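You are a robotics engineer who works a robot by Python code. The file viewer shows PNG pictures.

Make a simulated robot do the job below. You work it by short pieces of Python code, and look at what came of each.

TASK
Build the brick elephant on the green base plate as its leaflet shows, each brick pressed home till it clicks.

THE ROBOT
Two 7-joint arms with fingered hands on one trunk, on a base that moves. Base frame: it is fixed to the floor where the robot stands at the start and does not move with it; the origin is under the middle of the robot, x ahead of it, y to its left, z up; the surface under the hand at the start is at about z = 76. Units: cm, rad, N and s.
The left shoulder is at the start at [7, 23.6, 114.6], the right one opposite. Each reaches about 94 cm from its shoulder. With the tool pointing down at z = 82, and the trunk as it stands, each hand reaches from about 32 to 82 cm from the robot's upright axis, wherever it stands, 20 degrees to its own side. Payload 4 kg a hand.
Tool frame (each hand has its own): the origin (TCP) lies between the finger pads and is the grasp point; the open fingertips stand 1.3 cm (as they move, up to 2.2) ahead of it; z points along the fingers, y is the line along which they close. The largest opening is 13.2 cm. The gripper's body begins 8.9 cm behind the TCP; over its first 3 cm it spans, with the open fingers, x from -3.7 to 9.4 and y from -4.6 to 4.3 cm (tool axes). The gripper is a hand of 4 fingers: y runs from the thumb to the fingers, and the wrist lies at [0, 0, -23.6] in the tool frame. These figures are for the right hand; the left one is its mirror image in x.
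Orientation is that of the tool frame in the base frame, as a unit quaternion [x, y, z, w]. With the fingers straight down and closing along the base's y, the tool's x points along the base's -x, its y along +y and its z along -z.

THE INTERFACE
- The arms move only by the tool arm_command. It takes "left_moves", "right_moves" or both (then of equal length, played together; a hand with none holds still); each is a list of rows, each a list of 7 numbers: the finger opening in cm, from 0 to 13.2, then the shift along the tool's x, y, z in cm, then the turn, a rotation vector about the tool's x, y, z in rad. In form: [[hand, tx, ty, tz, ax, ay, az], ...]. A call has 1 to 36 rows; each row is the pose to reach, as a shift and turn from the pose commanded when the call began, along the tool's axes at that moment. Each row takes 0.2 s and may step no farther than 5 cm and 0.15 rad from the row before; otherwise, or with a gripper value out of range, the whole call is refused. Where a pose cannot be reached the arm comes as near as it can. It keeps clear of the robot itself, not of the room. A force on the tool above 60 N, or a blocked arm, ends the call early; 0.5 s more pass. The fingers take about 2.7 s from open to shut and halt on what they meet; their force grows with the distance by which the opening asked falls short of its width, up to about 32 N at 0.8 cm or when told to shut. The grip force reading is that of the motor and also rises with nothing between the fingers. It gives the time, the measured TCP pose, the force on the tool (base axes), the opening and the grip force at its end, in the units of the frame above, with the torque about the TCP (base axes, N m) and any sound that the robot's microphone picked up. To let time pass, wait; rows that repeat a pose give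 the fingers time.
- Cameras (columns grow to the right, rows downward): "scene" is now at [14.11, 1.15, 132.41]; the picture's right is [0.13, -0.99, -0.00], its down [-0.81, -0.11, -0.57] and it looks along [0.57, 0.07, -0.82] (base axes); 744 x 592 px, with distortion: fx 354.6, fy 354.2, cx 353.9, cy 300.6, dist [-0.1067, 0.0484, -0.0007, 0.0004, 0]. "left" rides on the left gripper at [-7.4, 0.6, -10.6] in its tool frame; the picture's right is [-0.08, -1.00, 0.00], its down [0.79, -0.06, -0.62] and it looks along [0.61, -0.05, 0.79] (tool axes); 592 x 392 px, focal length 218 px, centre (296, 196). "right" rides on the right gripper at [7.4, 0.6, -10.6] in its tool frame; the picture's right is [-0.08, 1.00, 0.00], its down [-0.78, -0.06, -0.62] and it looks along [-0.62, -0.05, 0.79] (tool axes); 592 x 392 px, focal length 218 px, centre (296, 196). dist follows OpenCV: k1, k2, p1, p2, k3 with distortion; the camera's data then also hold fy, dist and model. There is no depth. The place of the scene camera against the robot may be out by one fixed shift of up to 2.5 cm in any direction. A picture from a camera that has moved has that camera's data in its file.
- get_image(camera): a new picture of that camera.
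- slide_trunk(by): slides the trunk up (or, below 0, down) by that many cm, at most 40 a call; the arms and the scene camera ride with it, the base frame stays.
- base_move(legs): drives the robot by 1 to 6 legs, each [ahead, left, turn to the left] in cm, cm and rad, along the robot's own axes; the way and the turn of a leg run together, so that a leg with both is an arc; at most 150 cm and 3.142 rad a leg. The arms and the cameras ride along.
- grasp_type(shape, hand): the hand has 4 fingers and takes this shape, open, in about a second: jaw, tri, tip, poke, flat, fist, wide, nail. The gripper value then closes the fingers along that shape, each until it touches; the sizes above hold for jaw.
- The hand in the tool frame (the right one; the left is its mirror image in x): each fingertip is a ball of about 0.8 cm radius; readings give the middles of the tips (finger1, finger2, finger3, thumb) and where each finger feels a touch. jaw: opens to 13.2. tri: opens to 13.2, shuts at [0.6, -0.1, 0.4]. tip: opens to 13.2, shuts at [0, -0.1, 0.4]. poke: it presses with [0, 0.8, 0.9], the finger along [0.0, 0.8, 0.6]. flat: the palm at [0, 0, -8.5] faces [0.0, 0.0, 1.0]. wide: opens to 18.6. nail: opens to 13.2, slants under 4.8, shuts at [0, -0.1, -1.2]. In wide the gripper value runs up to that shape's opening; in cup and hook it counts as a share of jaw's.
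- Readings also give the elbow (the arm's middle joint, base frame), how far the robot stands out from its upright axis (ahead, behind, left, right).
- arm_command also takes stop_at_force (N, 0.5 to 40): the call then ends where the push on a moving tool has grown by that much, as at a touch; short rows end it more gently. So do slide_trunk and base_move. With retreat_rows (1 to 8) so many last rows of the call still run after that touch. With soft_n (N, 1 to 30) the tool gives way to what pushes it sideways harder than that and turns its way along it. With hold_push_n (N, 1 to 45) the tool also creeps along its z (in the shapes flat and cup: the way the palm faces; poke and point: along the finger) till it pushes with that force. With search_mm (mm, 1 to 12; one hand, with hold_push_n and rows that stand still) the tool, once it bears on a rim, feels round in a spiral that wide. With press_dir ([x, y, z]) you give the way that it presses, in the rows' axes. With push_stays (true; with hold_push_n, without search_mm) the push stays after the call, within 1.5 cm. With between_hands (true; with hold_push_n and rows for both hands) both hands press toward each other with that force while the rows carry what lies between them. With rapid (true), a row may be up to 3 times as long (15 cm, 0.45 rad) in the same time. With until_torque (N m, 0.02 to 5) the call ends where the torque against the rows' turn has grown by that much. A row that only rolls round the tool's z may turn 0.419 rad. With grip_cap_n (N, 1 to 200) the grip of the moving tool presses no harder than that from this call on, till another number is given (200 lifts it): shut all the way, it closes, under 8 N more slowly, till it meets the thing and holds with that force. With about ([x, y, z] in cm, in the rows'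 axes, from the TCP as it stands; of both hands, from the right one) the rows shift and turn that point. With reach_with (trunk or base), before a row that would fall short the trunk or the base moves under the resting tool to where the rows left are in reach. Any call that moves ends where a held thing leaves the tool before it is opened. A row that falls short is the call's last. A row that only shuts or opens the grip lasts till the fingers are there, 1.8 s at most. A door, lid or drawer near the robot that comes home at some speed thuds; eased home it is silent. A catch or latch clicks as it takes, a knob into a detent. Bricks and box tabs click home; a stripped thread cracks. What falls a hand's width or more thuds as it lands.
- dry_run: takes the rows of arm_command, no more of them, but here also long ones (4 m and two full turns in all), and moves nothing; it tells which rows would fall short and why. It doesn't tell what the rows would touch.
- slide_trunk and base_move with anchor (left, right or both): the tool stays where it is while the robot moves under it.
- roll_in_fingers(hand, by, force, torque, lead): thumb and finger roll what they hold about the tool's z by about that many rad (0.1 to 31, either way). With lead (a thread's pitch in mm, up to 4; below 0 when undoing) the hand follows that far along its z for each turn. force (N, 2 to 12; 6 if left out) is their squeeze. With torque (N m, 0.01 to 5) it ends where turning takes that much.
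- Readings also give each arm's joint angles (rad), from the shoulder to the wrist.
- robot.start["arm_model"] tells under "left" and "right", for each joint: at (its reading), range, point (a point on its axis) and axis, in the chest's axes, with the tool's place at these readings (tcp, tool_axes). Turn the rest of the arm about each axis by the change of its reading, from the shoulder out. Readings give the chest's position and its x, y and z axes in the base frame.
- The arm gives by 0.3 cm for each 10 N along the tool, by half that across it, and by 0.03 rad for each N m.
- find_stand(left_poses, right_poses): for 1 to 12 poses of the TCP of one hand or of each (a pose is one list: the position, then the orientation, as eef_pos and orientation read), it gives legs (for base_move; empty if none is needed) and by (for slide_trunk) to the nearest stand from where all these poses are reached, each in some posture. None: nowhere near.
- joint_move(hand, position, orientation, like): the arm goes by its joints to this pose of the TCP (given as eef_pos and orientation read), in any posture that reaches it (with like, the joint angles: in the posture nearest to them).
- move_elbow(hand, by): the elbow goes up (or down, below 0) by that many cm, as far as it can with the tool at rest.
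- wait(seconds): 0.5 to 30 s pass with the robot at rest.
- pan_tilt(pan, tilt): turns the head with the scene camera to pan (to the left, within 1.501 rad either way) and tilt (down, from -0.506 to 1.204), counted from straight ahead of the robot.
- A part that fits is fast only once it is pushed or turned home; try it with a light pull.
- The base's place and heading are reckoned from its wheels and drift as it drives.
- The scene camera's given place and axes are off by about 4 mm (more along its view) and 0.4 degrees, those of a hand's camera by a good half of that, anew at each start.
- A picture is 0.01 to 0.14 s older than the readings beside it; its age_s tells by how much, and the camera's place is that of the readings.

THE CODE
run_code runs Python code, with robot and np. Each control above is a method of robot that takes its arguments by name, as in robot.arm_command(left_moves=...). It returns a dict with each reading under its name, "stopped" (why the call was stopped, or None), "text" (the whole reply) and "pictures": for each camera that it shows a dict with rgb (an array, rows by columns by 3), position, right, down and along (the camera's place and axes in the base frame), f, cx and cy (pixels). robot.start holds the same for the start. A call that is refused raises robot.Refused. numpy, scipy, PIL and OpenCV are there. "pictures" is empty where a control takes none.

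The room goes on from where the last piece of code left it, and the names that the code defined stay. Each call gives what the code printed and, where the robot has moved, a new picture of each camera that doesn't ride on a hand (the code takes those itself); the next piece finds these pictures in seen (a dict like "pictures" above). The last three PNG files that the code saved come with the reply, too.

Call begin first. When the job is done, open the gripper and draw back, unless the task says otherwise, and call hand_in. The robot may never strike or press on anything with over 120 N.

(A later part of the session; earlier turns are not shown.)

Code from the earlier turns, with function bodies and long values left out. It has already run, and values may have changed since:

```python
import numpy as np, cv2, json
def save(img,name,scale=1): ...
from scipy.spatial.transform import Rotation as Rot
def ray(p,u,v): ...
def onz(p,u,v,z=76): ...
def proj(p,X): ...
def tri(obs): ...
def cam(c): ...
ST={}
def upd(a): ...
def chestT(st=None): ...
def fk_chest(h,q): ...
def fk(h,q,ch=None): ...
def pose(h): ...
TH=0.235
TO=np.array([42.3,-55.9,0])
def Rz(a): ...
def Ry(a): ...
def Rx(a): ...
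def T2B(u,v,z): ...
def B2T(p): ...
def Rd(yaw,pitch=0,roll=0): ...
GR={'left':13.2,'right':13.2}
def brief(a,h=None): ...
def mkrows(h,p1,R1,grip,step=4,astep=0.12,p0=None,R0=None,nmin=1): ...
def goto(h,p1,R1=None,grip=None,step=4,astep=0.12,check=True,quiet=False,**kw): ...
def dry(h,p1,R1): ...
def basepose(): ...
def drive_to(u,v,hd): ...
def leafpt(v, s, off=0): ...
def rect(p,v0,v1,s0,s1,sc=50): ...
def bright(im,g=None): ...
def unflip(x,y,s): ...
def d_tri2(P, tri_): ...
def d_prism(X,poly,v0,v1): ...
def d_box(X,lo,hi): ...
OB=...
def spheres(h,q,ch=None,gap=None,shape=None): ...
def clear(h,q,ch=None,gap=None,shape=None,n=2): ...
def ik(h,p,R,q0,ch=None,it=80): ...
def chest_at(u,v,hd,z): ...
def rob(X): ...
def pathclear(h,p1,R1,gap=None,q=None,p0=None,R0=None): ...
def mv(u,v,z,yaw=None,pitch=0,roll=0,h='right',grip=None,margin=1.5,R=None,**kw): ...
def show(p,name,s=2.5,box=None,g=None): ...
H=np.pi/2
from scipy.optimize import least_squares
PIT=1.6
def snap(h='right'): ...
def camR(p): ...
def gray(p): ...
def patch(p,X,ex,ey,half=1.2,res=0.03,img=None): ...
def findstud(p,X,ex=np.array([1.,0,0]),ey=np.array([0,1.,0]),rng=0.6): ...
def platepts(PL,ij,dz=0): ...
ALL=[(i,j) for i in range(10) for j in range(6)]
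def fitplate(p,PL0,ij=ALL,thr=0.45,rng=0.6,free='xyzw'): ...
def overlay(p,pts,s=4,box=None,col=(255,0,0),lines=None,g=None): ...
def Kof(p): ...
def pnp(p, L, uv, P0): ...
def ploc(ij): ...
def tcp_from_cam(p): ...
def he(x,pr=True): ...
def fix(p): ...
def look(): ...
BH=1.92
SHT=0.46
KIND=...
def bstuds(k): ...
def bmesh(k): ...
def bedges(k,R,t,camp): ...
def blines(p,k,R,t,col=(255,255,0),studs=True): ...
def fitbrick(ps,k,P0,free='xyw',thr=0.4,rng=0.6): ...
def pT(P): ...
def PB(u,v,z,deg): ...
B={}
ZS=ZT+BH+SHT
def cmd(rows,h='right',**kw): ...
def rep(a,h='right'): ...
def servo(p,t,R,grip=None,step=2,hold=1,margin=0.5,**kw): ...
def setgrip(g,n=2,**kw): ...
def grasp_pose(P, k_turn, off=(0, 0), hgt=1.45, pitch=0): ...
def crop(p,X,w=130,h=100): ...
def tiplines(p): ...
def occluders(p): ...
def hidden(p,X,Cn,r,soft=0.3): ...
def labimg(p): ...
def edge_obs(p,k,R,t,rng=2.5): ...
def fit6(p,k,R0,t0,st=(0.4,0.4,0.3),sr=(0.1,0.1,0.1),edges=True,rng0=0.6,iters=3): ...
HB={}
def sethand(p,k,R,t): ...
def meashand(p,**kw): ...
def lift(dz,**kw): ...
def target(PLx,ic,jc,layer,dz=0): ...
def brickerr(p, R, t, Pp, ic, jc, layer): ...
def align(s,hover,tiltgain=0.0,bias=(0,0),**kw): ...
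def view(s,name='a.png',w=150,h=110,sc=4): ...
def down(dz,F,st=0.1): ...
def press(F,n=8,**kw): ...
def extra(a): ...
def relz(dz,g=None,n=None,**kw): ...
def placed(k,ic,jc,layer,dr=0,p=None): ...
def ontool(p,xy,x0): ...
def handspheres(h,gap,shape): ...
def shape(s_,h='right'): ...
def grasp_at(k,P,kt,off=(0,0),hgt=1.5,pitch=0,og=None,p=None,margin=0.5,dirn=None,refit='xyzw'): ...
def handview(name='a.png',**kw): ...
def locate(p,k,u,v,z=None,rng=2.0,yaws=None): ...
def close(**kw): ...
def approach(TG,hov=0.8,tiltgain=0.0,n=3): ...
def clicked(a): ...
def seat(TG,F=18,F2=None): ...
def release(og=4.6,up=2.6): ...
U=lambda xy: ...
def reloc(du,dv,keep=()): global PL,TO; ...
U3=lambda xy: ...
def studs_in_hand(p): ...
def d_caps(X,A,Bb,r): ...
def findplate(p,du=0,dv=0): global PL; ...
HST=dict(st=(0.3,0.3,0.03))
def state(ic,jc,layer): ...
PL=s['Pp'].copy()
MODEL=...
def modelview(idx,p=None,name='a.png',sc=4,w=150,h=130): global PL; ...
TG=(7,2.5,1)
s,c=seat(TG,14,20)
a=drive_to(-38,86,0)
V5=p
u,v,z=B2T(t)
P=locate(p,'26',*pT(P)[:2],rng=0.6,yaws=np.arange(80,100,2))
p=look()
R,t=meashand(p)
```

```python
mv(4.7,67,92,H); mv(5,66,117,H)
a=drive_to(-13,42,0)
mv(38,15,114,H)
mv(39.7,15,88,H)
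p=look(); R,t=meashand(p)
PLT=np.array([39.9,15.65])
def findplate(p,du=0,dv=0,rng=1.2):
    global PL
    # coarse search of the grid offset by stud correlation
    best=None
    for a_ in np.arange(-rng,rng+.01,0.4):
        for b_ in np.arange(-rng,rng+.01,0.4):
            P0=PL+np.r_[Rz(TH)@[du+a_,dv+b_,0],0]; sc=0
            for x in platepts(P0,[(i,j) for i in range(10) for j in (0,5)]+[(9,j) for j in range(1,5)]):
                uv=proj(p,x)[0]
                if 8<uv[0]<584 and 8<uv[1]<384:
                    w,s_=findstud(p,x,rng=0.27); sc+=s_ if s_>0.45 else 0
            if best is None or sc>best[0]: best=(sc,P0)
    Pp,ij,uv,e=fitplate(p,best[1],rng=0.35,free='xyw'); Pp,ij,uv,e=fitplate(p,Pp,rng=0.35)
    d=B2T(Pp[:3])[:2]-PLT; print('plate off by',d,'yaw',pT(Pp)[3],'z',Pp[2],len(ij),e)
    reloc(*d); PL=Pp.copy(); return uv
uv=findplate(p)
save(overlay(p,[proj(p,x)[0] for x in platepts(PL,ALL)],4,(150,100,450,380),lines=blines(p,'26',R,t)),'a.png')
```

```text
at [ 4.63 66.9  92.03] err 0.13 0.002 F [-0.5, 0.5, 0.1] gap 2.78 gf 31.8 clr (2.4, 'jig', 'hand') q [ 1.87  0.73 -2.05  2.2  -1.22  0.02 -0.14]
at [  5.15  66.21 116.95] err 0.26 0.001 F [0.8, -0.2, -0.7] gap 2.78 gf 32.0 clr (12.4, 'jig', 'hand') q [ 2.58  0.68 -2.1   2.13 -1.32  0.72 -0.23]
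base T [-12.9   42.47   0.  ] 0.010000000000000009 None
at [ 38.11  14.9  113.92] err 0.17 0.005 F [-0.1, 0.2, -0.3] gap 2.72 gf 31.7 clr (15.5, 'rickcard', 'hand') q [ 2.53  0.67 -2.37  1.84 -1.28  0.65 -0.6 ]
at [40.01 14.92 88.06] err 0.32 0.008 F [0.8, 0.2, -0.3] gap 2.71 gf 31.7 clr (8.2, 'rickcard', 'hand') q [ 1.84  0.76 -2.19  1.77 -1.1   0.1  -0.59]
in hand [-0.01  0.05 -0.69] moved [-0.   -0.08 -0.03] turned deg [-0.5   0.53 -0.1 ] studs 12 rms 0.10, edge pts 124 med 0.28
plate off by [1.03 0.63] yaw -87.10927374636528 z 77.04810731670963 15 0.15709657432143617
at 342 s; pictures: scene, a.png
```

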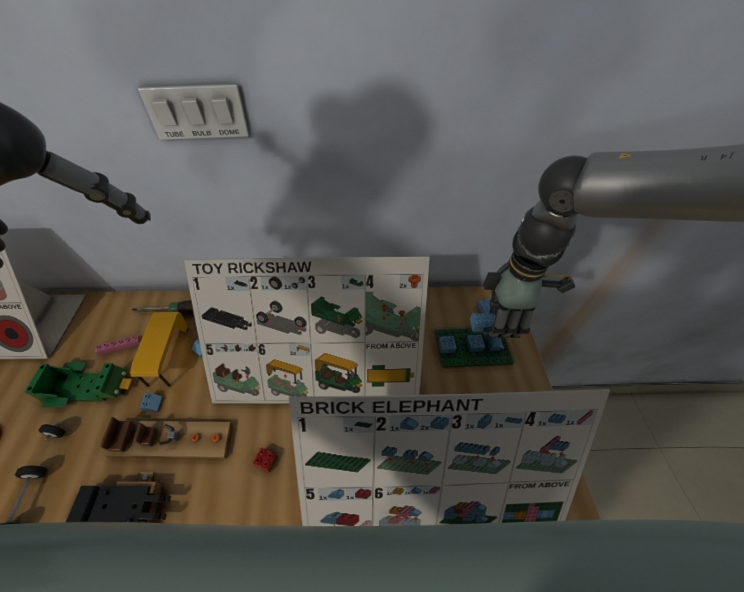

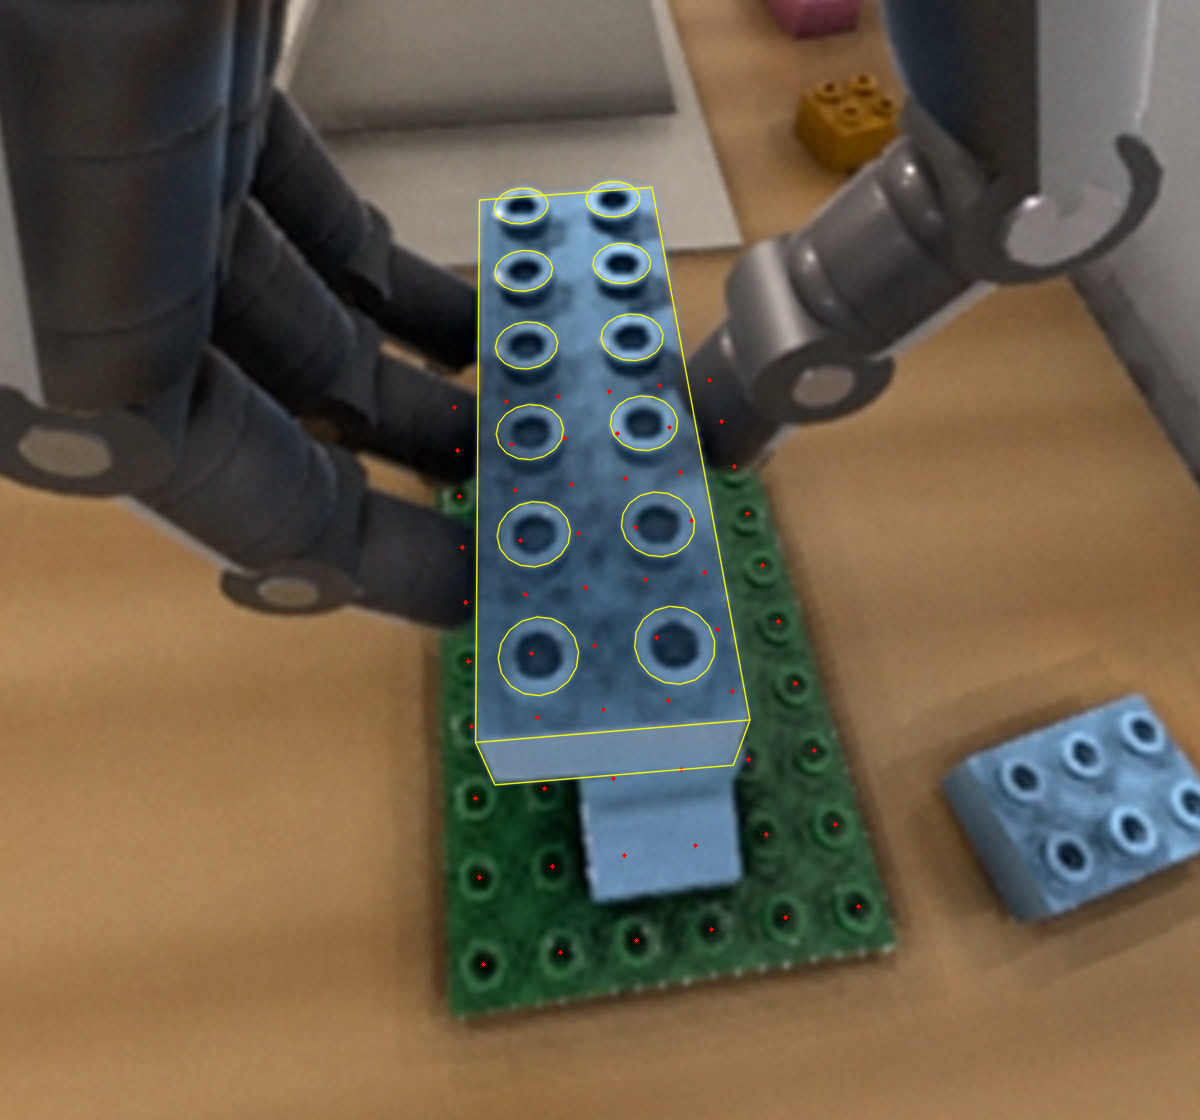

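```python
DONE=[0,1,2,3]
def rotframe(dw):
    global TH,TO
    c=PL[:3]*[1,1,0]; TO=c+Rz(dw)@(TO-c); TH+=dw
    for n in B: B[n]=np.r_[c+Rz(dw)@(B[n][:3]-c),B[n][3]+dw]
rotframe(np.radians(pT(PL)[3]+87.92)); print(pT(PL))
def features():
    cov={}; F=[]
    for i in DONE:
        k,ic,jc,la,dr=MODEL[i]; n,m,_=KIND[k]
        for a_ in range(n):
            for b_ in range(m): cov[(round(ic+a_-(n-1)/2),round(jc+b_-(m-1)/2),la)]=1
    for i,j in ALL:
        if (i,j,0) not in cov: F.append((i,j,0))
    for i in DONE:
        k,ic,jc,la,dr=MODEL[i]
        for s_ in bstuds(k):
            q=Rz(dr*H)@s_/PIT; key=(round(ic+q[0]),round(jc+q[1]),la+1)
            if key not in cov: F.append(key)
    F=np.array(F,float); return np.c_[(F[:,0]-4.5)*PIT,(F[:,1]-2.5)*PIT,F[:,2]*BH]
def boxhit(o,X,k,R,t,m=0.3):
    n,m_,_=KIND[k]; lo=np.array([-n*PIT/2-m,-m_*PIT/2-m,-SHT-BH]);hi=np.array([n*PIT/2+m,m_*PIT/2+m,-0.1])
    ol=R.T@(o-t); D=(X-t)@R-ol
    with np.errstate(divide='ignore',invalid='ignore'): t1=(lo-ol)/D;t2=(hi-ol)/D
    tn=np.minimum(t1,t2).max(1);tf=np.maximum(t1,t2).min(1); return (tn<tf)&(tn<0.985)
def fitbuild(p,P0,held=None,rng=0.5,thr=0.45):
    L=features(); X=L@Rz(P0[3]).T+P0[:3]; o=p['position']; ok=~hidden(p,X,*(lambda c,r:(c,r+0.15))(*occluders(p)),0)
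    for i in DONE:
        k,ic,jc,la,dr=MODEL[i]; ok&=~boxhit(o,X,k,Rz(P0[3]+dr*H),target(P0,ic,jc,la),0.15)
    if held: ok&=~boxhit(o,X,*held,0.25)
    obs=[]
    for l_,x in zip(L[ok],X[ok]):
        uv=proj(p,x)[0]
        if not(10<uv[0]<582 and 10<uv[1]<382): continue
        w,s_=findstud(p,x,rng=rng)
        if s_>thr: obs.append((l_,w))
    if len(obs)<4: return P0.copy(),np.zeros((0,3)),np.zeros((0,2)),9
    Lo=np.array([o_[0] for o_ in obs]);uv=np.array([o_[1] for o_ in obs])
    def f(x): return np.r_[(proj(p,Lo@(Rot.from_rotvec([x[4],x[5],0]).as_matrix()@Rz(x[3])).T+x[:3])-uv).ravel(),x[4:]*0.2/0.003,(x[2]-77.14)*0.2/0.08]
    s=least_squares(f,np.r_[P0,0,0],loss='cauchy',f_scale=0.5); e=np.linalg.norm(f(s.x)[:-3].reshape(-1,2),axis=1); g=e<1.2
    return s.x[:4],Lo[g],uv[g],float(np.sqrt(np.mean(e[g]**2)))
def state(ic,jc,layer):
    p=look(); R,t=meashand(p,**HST); Pp,ij,uv,e=fitbuild(p,PL,(HB['k'],R,t))
    d,ang,Rw,bot,tb=brickerr(p,R,t,Pp,ic,jc,layer)
    print('plate',pT(Pp),len(ij),round(e,2),'| ERR',d,'deg',ang)
    return dict(p=p,R=R,t=t,Pp=Pp,uv=uv,d=d,ang=ang,Rw=Rw,bot=bot,tb=tb,n=len(ij))
def approach(TG,hov=0.8,tiltgain=0.0,n=4,nmin=8):
    s=state(*TG)
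    for i in range(n):
        if s['n']<nmin: raise RuntimeError('plate not seen well')
        a=align(s,hov,tiltgain if i==0 else 0,stop_at_force=3); s=state(*TG)
        if a['stopped']: break
        if np.abs(s['d'][:2]).max()<0.06 and abs(s['ang'][2])<0.45 and s['d'][2]<hov+0.25: break
    return s
TG=(2.5,2.5,1)
tt=B2T(target(PL,*TG)); mv(tt[0],tt[1],83,PL[3]-TH+np.pi)
s=approach(TG,tiltgain=0.8); view(s,h=140)
```

```text
[ 39.9   15.65  77.05 -87.92]
at [39.65 18.96 82.99] err 0.18 0.005 F [-0.9, 0.4, 0.6] gap 2.71 gf 31.9 clr (4.4, 'rickcard', 'hand') q [ 1.71  0.62 -2.18  1.67 -1.04  0.06 -0.58]
in hand [-0.01  0.04 -0.67] moved [-0.01 -0.01  0.02] turned deg [-0.4  -0.13  0.07] studs 12 rms 0.10, edge pts 132 med 0.35
plate [ 40.04  15.66  77.12 -88.  ] 17 0.22 | ERR [-0.07 -0.26  2.64] deg [ 1.3  -0.31 -0.73]
at [40.03 18.96 81.15] F [0.2, -0.2, -1.0] M [0.04, 0.01, 0.02] gap 2.65 gf 32.9 
in hand [-0.01 -0.01 -0.67] moved [ 0.01 -0.05  0.  ] turned deg [-0.7   0.06  0.01] studs 12 rms 0.12, edge pts 115 med 0.35
plate [ 40.06  15.68  77.15 -88.03] 14 0.17 | ERR [-0.08  0.09  0.84] deg [-0.05 -0.    0.15]
at [39.89 18.99 81.11] F [0.1, 0.5, -0.6] M [-0.01, 0.02, 0.03] gap 2.61 gf 31.8 
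in hand [-0.01 -0.06 -0.65] moved [-0.   -0.05  0.02] turned deg [-0.91  0.05 -0.  ] studs 12 rms 0.12, edge pts 118 med 0.40
plate [ 40.02  15.72  77.17 -88.01] 14 0.23 | ERR [0.01 0.   0.75] deg [-1.05 -0.07  0.13]
at 345 s; pictures: scene, a.png
```

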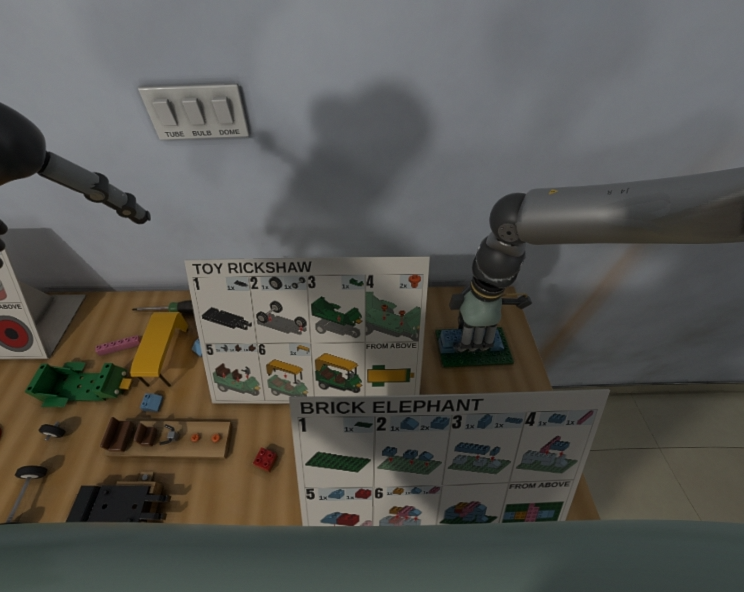

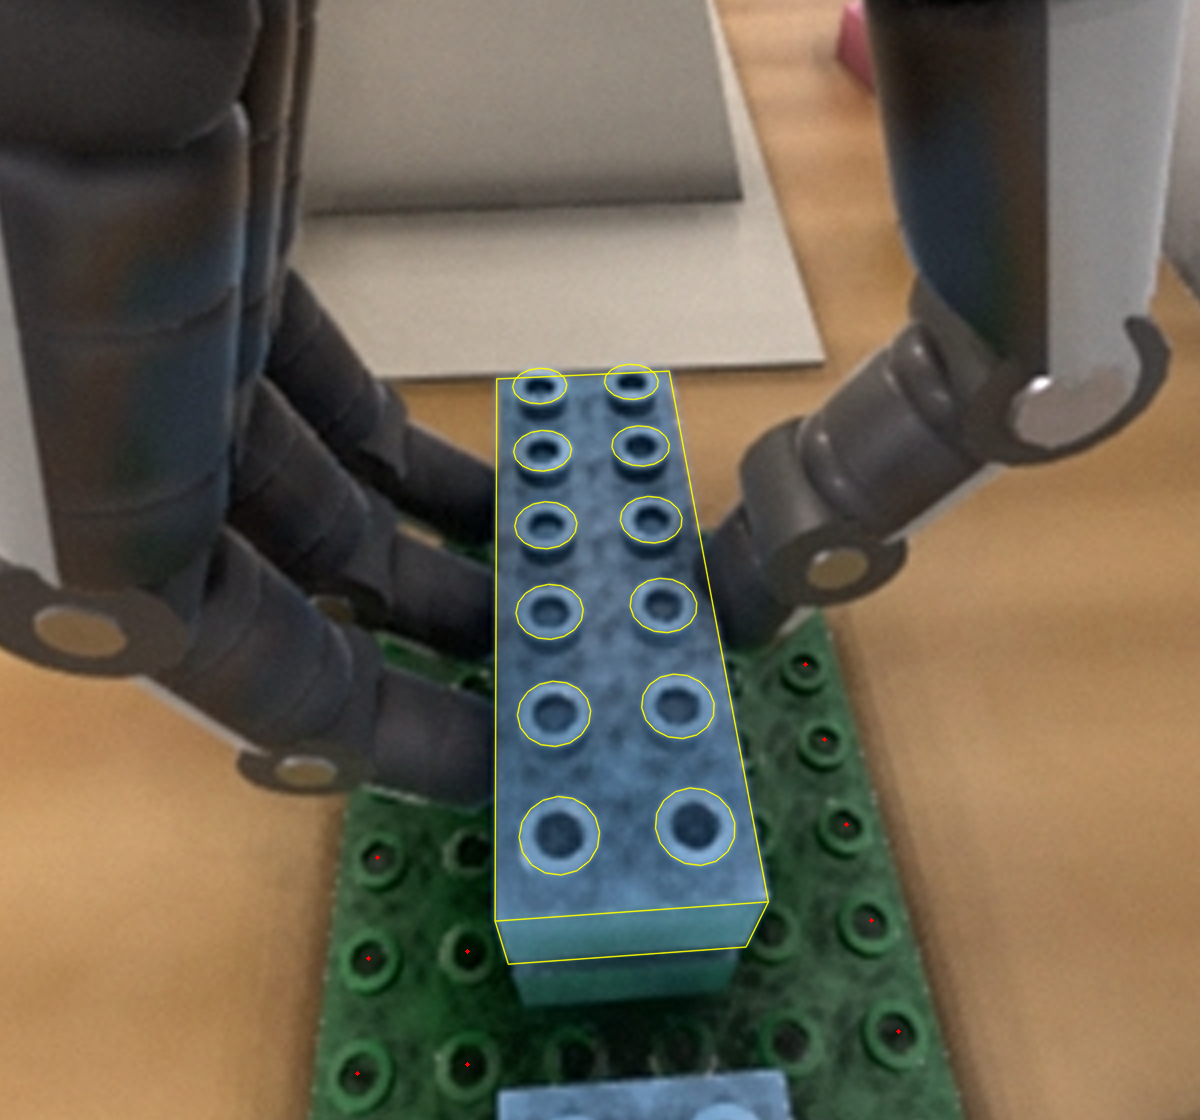

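```python
s,c=seat(TG,24,34); print('click',c); view(s,h=140)
```

```text
at [39.91 18.88 80.65] F [-0.8, 0.3, 0.2] M [0.0, -0.01, 0.02] gap 2.61 gf 31.8 STOP: stopped in row 8 (right hand): the force on the tool changed by as much as was asked; the commanded pose now lies on the row's line, as far along as the tool got
in hand [-0.   -0.05 -0.66] moved [ 0.    0.01 -0.01] turned deg [ 0.32 -0.23  0.05] studs 12 rms 0.11, edge pts 125 med 0.40
plate [ 40.    15.74  77.17 -87.86] 13 0.14 | ERR [-0.    0.01  0.32] deg [-0.7   0.19 -0.06]
at [40.09 18.89 80.18] F [0.3, -2.4, 21.1] M [0.0, 0.09, -0.02] gap 2.96 gf 32.5 
  meanF [-0.69, -1.67, 17.84] touch [[2.33, 1.68, 0.4], [-0.01, 1.68, 0.37], [-2.27, 1.71, 0.51], [0.04, -1.49, 0.19]] tips [0.01, 2.19, 0.56] [0.01, -1.97, 0.27]
at [40.12 18.88 79.78] F [1.2, -4.9, 31.7] M [-0.09, 0.24, 0.01] gap 3.06 gf 32.1 
  > heard: click
  meanF [0.04, -4.13, 30.98] touch [[2.28, 1.74, 0.47], [0.04, 1.73, 0.42], [-2.36, 1.74, 0.44], [-0.03, -1.51, 0.16]] tips [-0.04, 2.2, 0.44] [-0.07, -2.09, 0.09]
in hand [ 0.01  0.21 -1.04] moved [ 0.01  0.26 -0.38] turned deg [ 0.94  0.02 -0.01] studs 12 rms 0.09, edge pts 121 med 0.43
plate [ 40.06  15.62  77.15 -87.85] 14 0.19 | ERR [-0.02  0.   -0.06] deg [-0.13  0.3  -0.06]
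click True
at 351 s; pictures: scene, a.png
```

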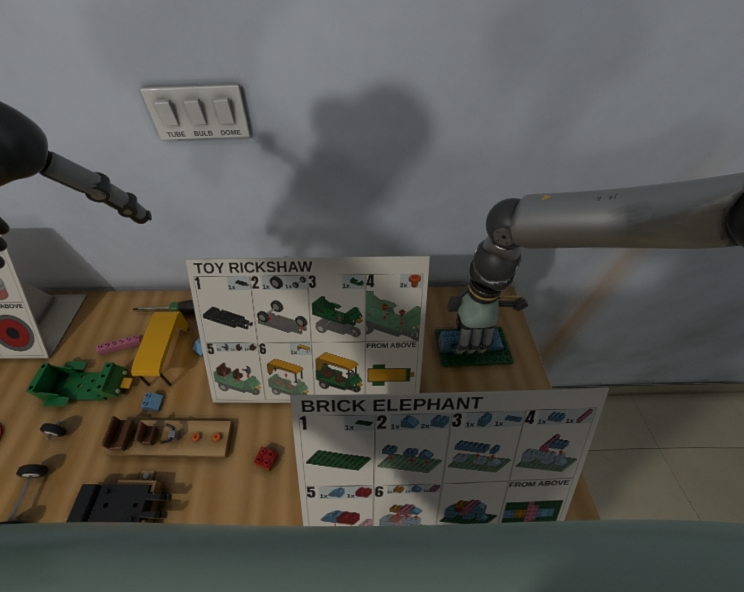

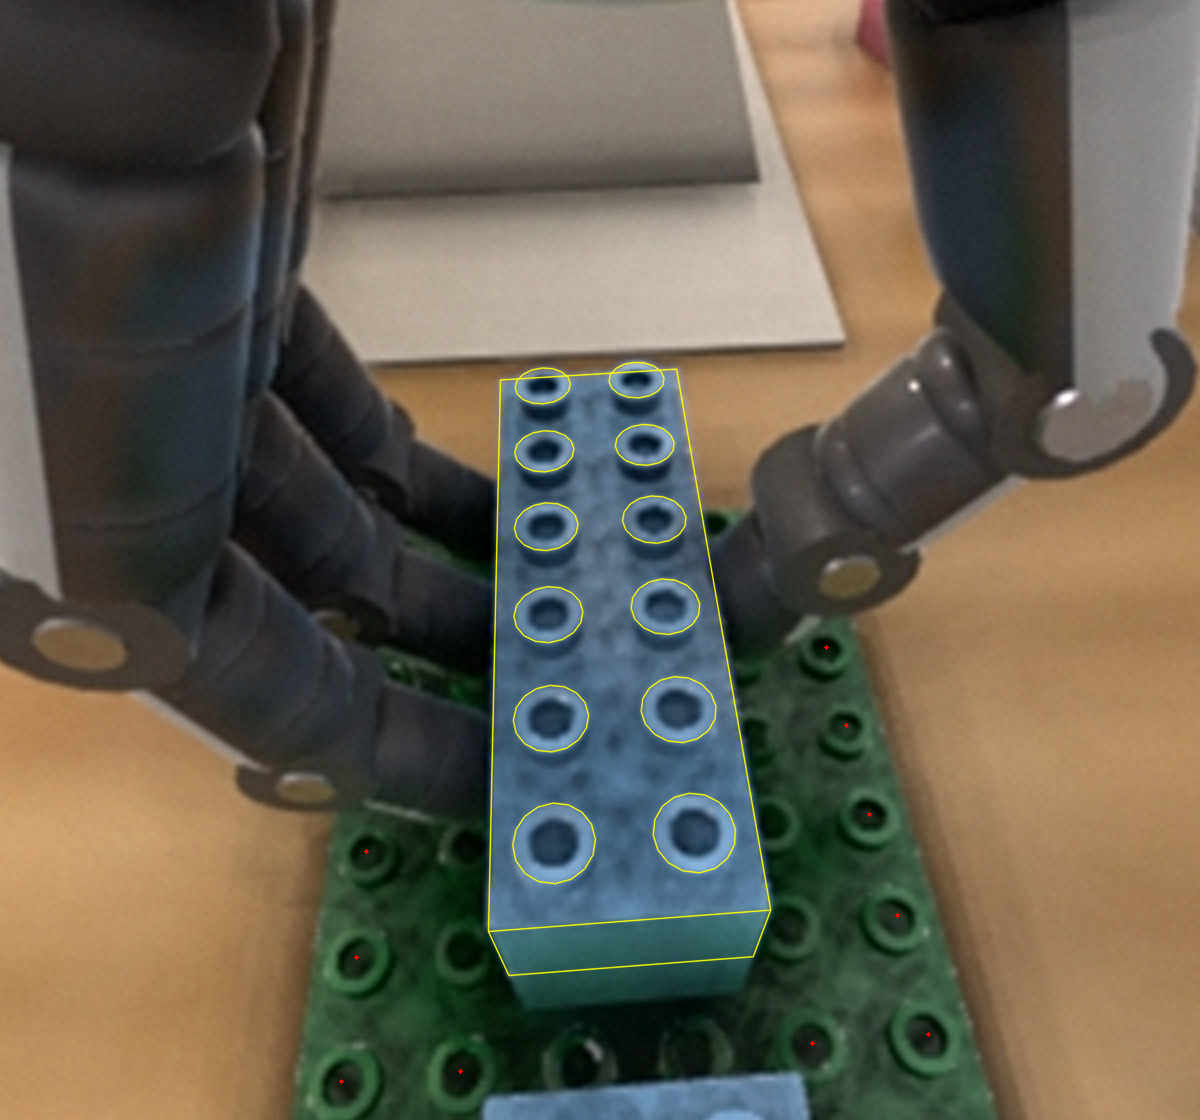

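```python
release(); DONE.append(4)
mv(40,14,86,H)
shape('tip'); setgrip(3.0)
def refresh(p=None):
    global PL,PLT,PLY
    p=p or look(); Pp,L,uv,e=fitbuild(p,PL); print('plate',pT(Pp),len(L),round(e,2))
    if len(L)>=8: PL=Pp.copy(); PLT=pT(PL)[:2]; PLY=pT(PL)[3]
    return p
def toppress(ic,jc,layer,F=22,pitch=0,margin=1.0):
    R=Rd(PL[3]+2*H,pitch); top=target(PL,ic,jc,layer); t=top+[0,0,2.2]-R@np.array([0,-0.15,0.4])
    mv(*B2T(t),R=R,margin=margin)
    if GR['right']>0: setgrip(0)
    p=refresh(); top=target(PL,ic,jc,layer)
    servo(p,top+[0,0,1.3]-R@np.array([0,-0.15,0.4]),R,step=1,stop_at_force=3)
    a=down(1.4,3); c=clicked(a); z0=pose('right')[0][2]
    a=press(F,8,press_dir=[float(x) for x in R.T@[0,0,-1.]]) if pitch else press(F,8); c=c or clicked(a)
    relz(1.0,n=3); relz(1.5); print('toppress click',c); return c
refresh()
toppress(4.5,2.5,1,22)
toppress(0.7,2.5,1,22,margin=0.9)
mv(40,12,87,H); setgrip(5)
modelview(DONE); refresh()
```

```text
at [40.16 19.02 79.97] F [3.5, 0.3, 6.4] M [-0.02, 0.07, -0.04] gap 2.97 gf 31.8 
at [40.15 18.98 79.97] F [0.6, 1.2, -0.5] M [0.0, 0.01, 0.0] gap 4.56 gf 0.1 
at [39.87 18.82 82.23] F [-0.3, -0.4, 0.1] M [0.03, 0.03, 0.0] gap 4.56 gf 0.1 
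at [40.03 13.98 85.81] err 0.19 0.007 F [-1.1, -0.5, 1.0] gap 4.56 gf 0.0 clr (5.7, 'rickcard', 'hand') q [ 1.77  0.75 -2.17  1.69 -1.09  0.09 -0.66]
at [39.83 13.97 85.91] F [0.1, -0.2, -0.7] M [0.02, 0.01, -0.03] gap 2.93 gf 0.0 
plate [ 39.99  15.69  77.15 -87.72] 37 0.15
at [39.94 15.67 83.58] err 0.10 0.011 F [0.0, -0.5, 0.4] gap 2.94 gf 0.1 clr (7.5, 'rickcard', 'hand') q [ 1.72  0.7  -2.17  1.66 -1.06  0.05 -0.66]
at [39.97 15.68 83.59] F [-0.7, 0.2, 0.0] M [0.04, 0.0, 0.01] gap 0.0 gf 31.6 
plate [ 40.03  15.73  77.17 -87.8 ] 31 0.23
at [39.9  15.54 82.82] F [-0.8, 0.9, -0.3] M [0.01, -0.02, 0.01] gap 0.0 gf 32.3 
at [39.88 15.76 82.46] F [0.9, -0.2, -0.3] M [-0.09, 0.11, 0.05] gap 0.0 gf 32.1 STOP: stopped in row 7 (right hand): the force on the tool changed by as much as was asked; the commanded pose now lies on the row's line, as far along as the tool got
at [39.73 15.71 82.1 ] F [-4.1, -2.8, 21.2] M [0.03, 0.14, 0.02] gap 0.0 gf 31.9 
  meanF [-3.41, -1.98, 18.82] touch None tips [0.01, 0.5, 0.42] [0.03, -0.49, 0.25]
at [39.7 15.6 82.3] F [0.1, 0.6, 2.2] M [0.01, -0.03, -0.04] gap 0.0 gf 32.0 
at [39.81 15.6  83.71] F [-0.5, 0.2, -0.3] M [-0.04, 0.0, 0.01] gap 0.0 gf 32.2 
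toppress click False
at [39.59 21.88 83.67] err 0.12 0.009 F [-0.8, 0.1, -0.2] gap 0.0 gf 31.6 clr (1.4, 'rickcard', 'hand') q [ 1.64  0.59 -2.07  1.66 -1.1   0.01 -0.55]
plate [ 40.04  15.61  77.21 -87.76] 31 0.22
at [39.62 21.66 82.54] F [-0.5, 0.0, -0.1] M [-0.01, -0.02, -0.03] gap 0.0 gf 31.7 
at [39.81 21.66 82.29] F [0.6, 0.7, -0.8] M [0.03, 0.01, 0.01] gap 0.0 gf 32.0 STOP: stopped in row 7 (right hand): the force on the tool changed by as much as was asked; the commanded pose now lies on the row's line, as far along as the tool got
at [39.69 21.7  82.22] F [-0.9, -2.7, 22.9] M [-0.08, 0.01, -0.02] gap 0.0 gf 32.1 
  meanF [-1.37, -2.14, 19.41] touch None tips [0.01, 0.5, 0.42] [0.03, -0.49, 0.25]
at [39.6  21.67 82.25] F [-0.2, -0.6, 0.2] M [-0.04, 0.0, -0.04] gap 0.0 gf 32.2 
at [39.66 21.82 83.84] F [0.3, 0.6, 0.6] M [0.06, -0.01, 0.0] gap 0.0 gf 31.7 
toppress click False
at [40.08 11.91 86.93] err 0.14 0.011 F [0.1, -0.1, 0.3] gap 0.0 gf 31.8 clr (3.0, 'rickcard', 'hand') q [ 1.74  0.79 -2.13  1.66 -1.12  0.09 -0.73]
at [40.04 11.91 86.89] F [-0.1, -0.3, 0.1] M [-0.01, 0.01, -0.01] gap 4.9 gf 0.0 
plate [ 40.06  15.6   77.23 -87.83] 25 0.19
plate [ 40.06  15.6   77.22 -87.82] 36 0.16
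at 380 s; pictures: scene, a.png
```

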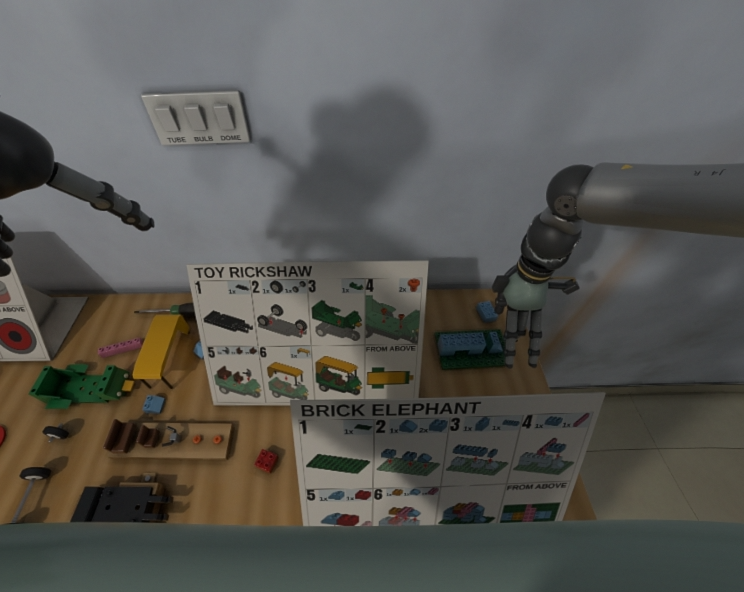

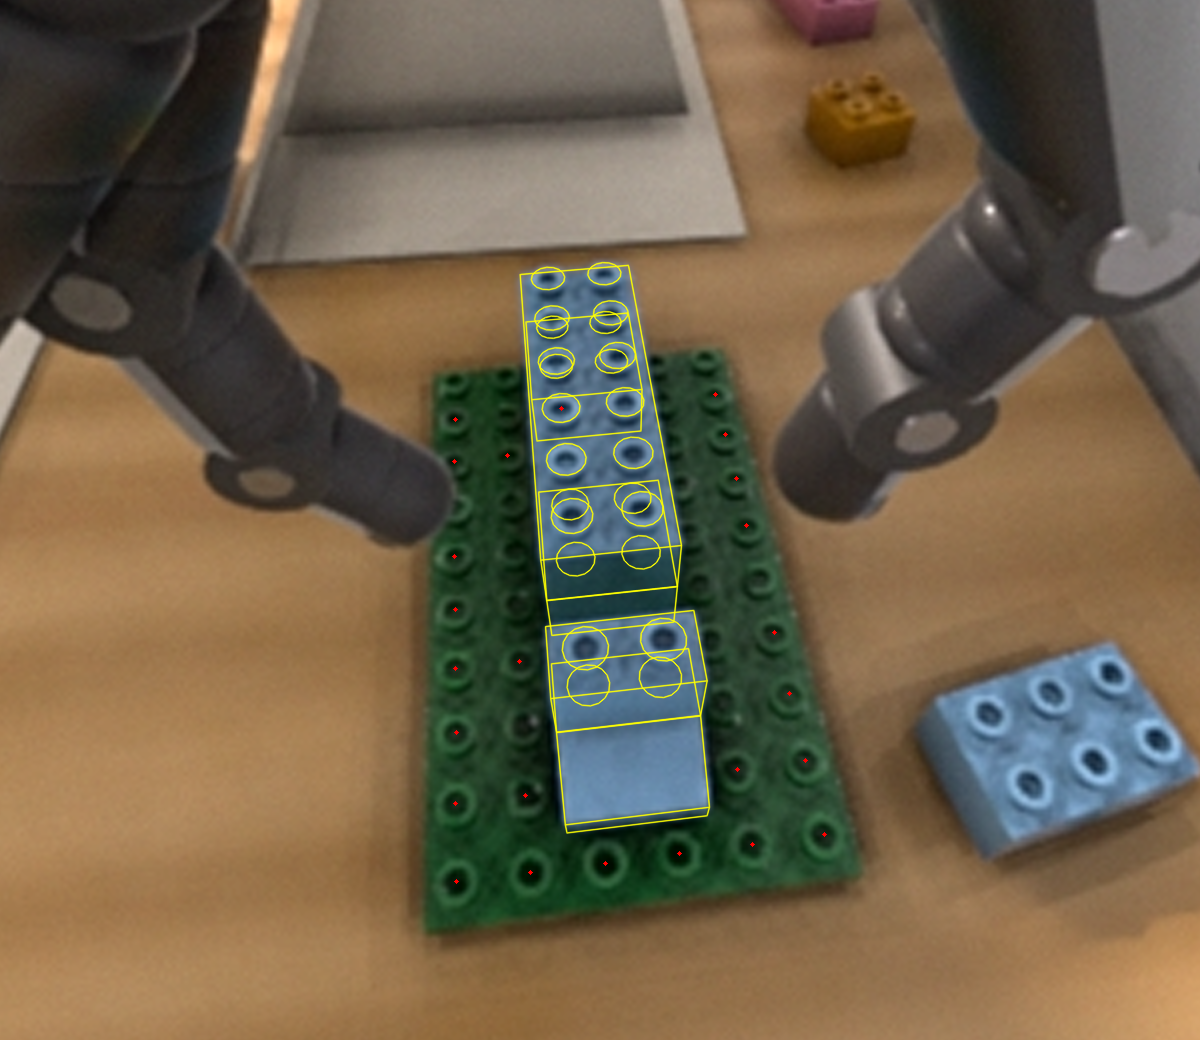

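```python
mv(38,14,114,H); mv(28,22,117,H*0.5)
shape('jaw'); setgrip(3.4)
a=drive_to(-15,96,0); brief(a)
mv(32,90,116,0)
mv(38,94,94,np.radians(-45))
p=look(); V6=p; show(p,'a.png')
```

```text
at [ 37.84  14.   114.04] err 0.17 0.006 F [-0.2, 0.4, 0.4] gap 4.91 gf 0.1 clr (9.7, 'elcard', 'hand') q [ 2.45  0.71 -2.28  1.81 -1.35  0.59 -0.64]
at [ 28.08  21.79 116.96] err 0.23 0.006 F [1.2, -0.6, 0.5] gap 4.91 gf 0.0 clr (13.4, 'elcard', 'hand') q [ 2.58  0.71 -2.12  2.16 -1.31  0.7   0.55]
at [ 28.12  21.82 116.99] F [-0.3, 0.7, 1.4] M [0.01, 0.02, 0.02] gap 3.38 gf 0.1 
base T [-14.86  95.13   0.  ] 0.004850157541715389 None
left T [ 26.88 127.33 120.92] F [-0.5, -0.2, 1.0] gap 13.19 gf 0.1 elb [ -1. 145. 149.] q [ 2.93  0.93 -2.35  2.26 -1.43  0.55 -1.75]
right T [ 26.99  74.95 117.1 ] F [-0.5, 0.5, 0.9] gap 3.36 gf 0.0 elb [  9.  51. 150.] q [ 2.58  0.71 -2.12  2.16 -1.31  0.7   0.54]
at [ 32.04  89.9  116.01] err 0.11 0.003 F [-0.1, 0.3, -0.6] gap 3.36 gf 0.0 clr (17.5, 'rickcard', 'hand') q [ 2.4   0.3  -2.    1.86 -1.19  0.7   1.53]
at [38.   94.14 93.92] err 0.16 0.005 F [0.5, 0.0, -0.2] gap 3.36 gf 0.1 clr (10.9, 'canopy', 'hand') q [ 1.89  0.13 -2.09  1.6  -1.08  0.3   2.25]
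at 395 s; pictures: scene, a.png
```

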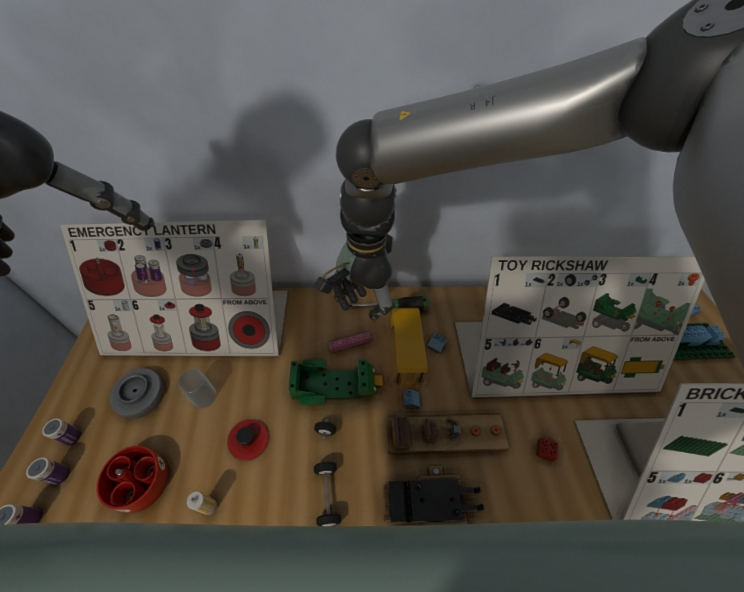

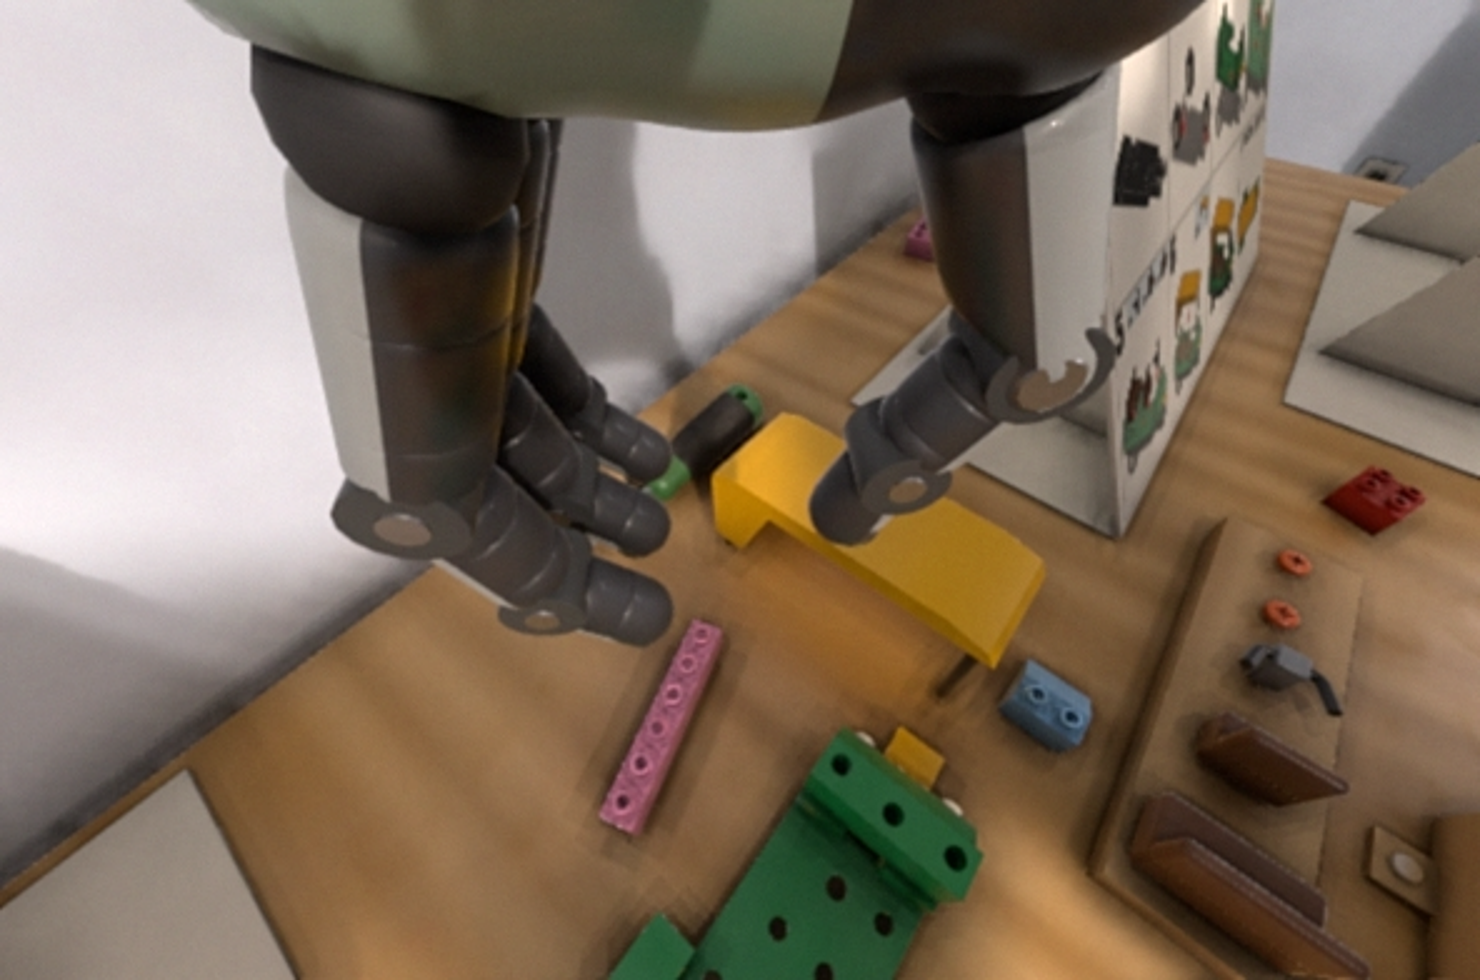

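```python
u,v,_=B2T(onz(V6,*U((664,712)),ZS)); P=locate(V6,'16',u,v,rng=0.7,yaws=np.arange(10,28,1.5))
print('rick corners',B2T(onz(V6,*U((1116,539)),76.2)),B2T(onz(V6,*U((850,401)),76.2)),'lantern',B2T(onz(V6,*U((186,770)),76.2)))
d=pT(P)[:2]-[40.57,96.56]; print(d); B['pk16']=P; reloc(*d,keep=('pk16',))
t,R=grasp_pose(P,-1); u,v,z=B2T(t); mv(u,v,90,R=R); mv(u,v,82.5,R=R,margin=1,stop_at_force=3)
p=look(); P=locate(p,'16',*pT(P)[:2],rng=0.6,yaws=np.arange(12,26,1.5))
print(pathclear('right',*grasp_pose(P,-1,hgt=1.55),2.8)[:2])
save(overlay(p,[],3,(60,60,560,392),lines=blines(p,'16',Rz(P[3]),P[:3])),'a.png')
```

```text
located 16 [40.42 96.72 78.47 18.67] score 0.59 studs 6 rms 0.10, edge pts 162 med 0.15
rick corners [27.25 71.4  76.2 ] [46.45 71.57 76.2 ] lantern [ 56.44 113.15  76.2 ]
[-0.15  0.16]
at [40.74 96.56 90.01] err 0.10 0.006 F [0.2, 0.3, 0.4] gap 3.36 gf 0.2 clr (8.1, 'body', 'hand') q [ 1.75  0.03 -2.06  1.37 -1.13  0.27  2.61]
at [40.58 96.35 82.57] err 0.25 0.005 F [-0.7, 0.8, -0.1] gap 3.36 gf 0.2 clr (2.8, 'body', 'hand') q [ 1.59  0.01 -2.09  1.27 -1.07  0.16  2.55]
located 16 [40.53 96.47 78.43 18.74] score 0.70 studs 6 rms 0.07, edge pts 110 med 0.17
((0.8, 'body', 'hand', 1.0), 0.0)
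at 401 s; pictures: scene, a.png
```

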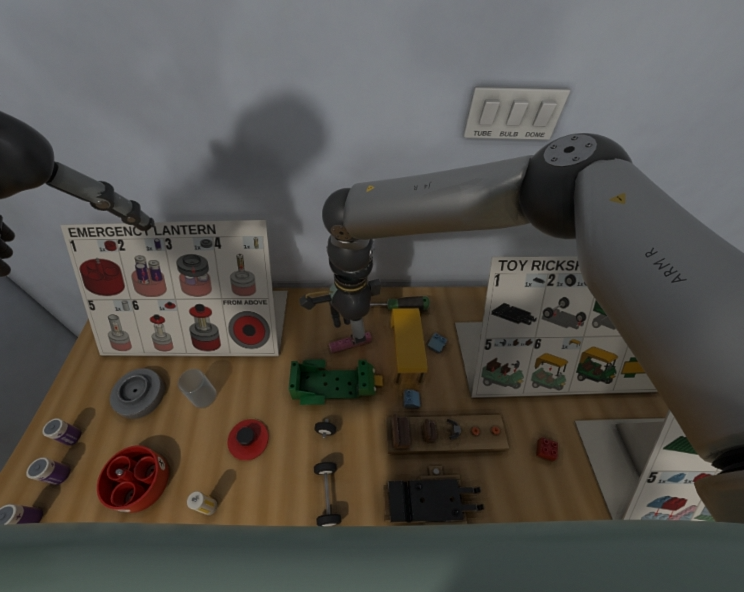

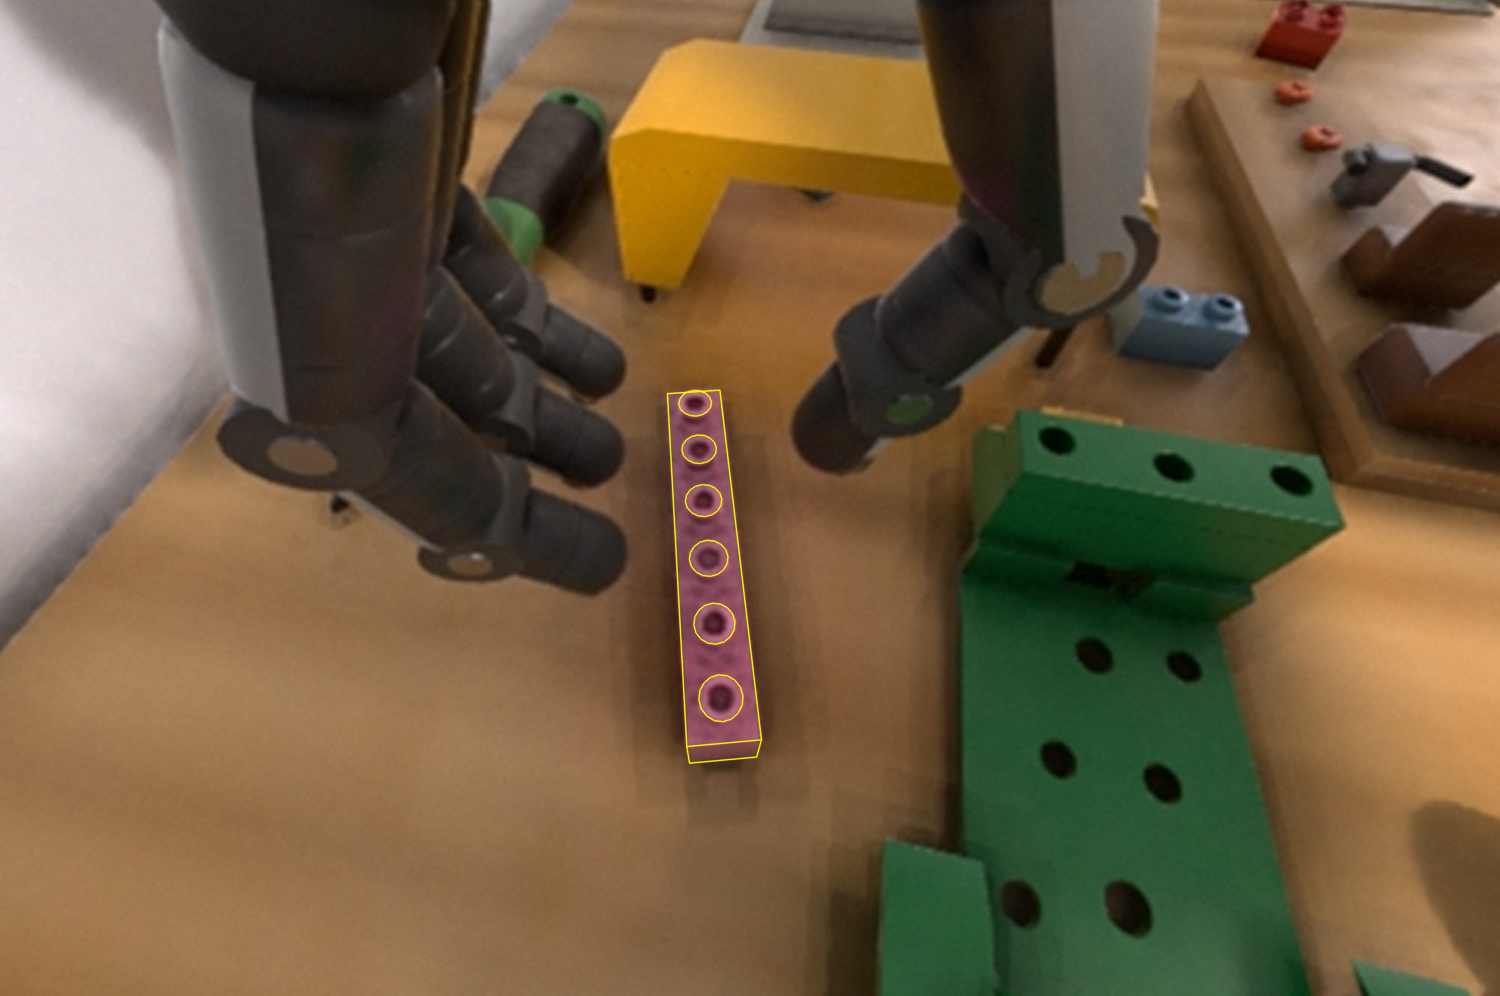

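```python
p,Rb,tb=grasp_at('16',P,-1,hgt=1.45,og=2.7,p=p)
close(grip_cap_n=18); im1=handview(None,st=(.3,.3,.1))
lift(2.0)
p=look(); R,t=meashand(p); print(np.degrees(np.arccos(R[2,2])))
a=upd(robot.wait(seconds=3)); rep(a)
p=look(); R,t=meashand(p); print(np.degrees(np.arccos(R[2,2])),ST['right_touch'],ST['right_fingertips'])
save(overlay(p,[],4,crop(p,t,150,120),lines=blines(p,'16',R,t)),'a.png')
```

```text
at [40.64 96.65 79.43] F [0.5, -0.1, 0.7] M [-0.01, 0.01, -0.01] gap 2.72 gf 0.1 
brick [40.51 96.41 78.44 18.77] studs 6 rms 0.09, edge pts 124 med 0.20
at [40.55 96.84 77.79] F [-0.6, 0.2, 0.7] M [-0.01, -0.02, -0.02] gap 2.72 gf 0.2 
pinch point in brick frame [0.02 0.1  1.43] studs 6 rms 0.10, edge pts 121 med 0.24
at [40.59 96.82 77.82] F [0.3, -0.3, 0.0] M [0.02, 0.0, -0.01] gap 1.39 gf 18.0 
  touch [[2.33, 0.92, 0.37], [0.06, 0.89, 0.4], [-2.32, 0.93, 0.45], [0.02, -0.69, 0.38]] tips [[2.26, 1.49, 0.62], [-0.08, 1.49, 0.51], [-2.3, 1.46, 0.49], [-0.02, -1.29, 0.3]]
in hand [-0.1   0.21 -0.57] moved [-0.    0.31 -0.03] turned deg [ 3.42 -0.19 -0.21] studs 6 rms 0.11, edge pts 103 med 0.30
  tilt of brick deg 3.2
at [40.67 96.57 80.03] F [-0.4, -1.0, 0.0] M [0.0, 0.0, 0.02] gap 1.39 gf 17.9 
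in hand [-0.12  0.21 -0.55] moved [-0.02 -0.    0.03] turned deg [ 0.2  -0.14  0.01] studs 6 rms 0.09, edge pts 110 med 0.28
3.3982039880014927
at [40.66 96.6  80.04] F [-0.6, 0.5, -0.5] M [0.0, -0.02, -0.03] gap 1.33 gf 18.3 
in hand [-0.11  0.18 -0.54] moved [ 0.01 -0.03  0.  ] turned deg [-0.7  -0.08 -0.02] studs 6 rms 0.14, edge pts 112 med 0.23
2.7395785937296453 [[2.32, 0.89, 0.36], [0.08, 0.88, 0.41], [-2.3, 0.95, 0.37], [-0.04, -0.7, 0.33]] [[2.26, 1.49, 0.62], [-0.08, 1.49, 0.51], [-2.3, 1.46, 0.49], [-0.02, -1.29, 0.3]]
at 409 s; pictures: scene, a.png
```

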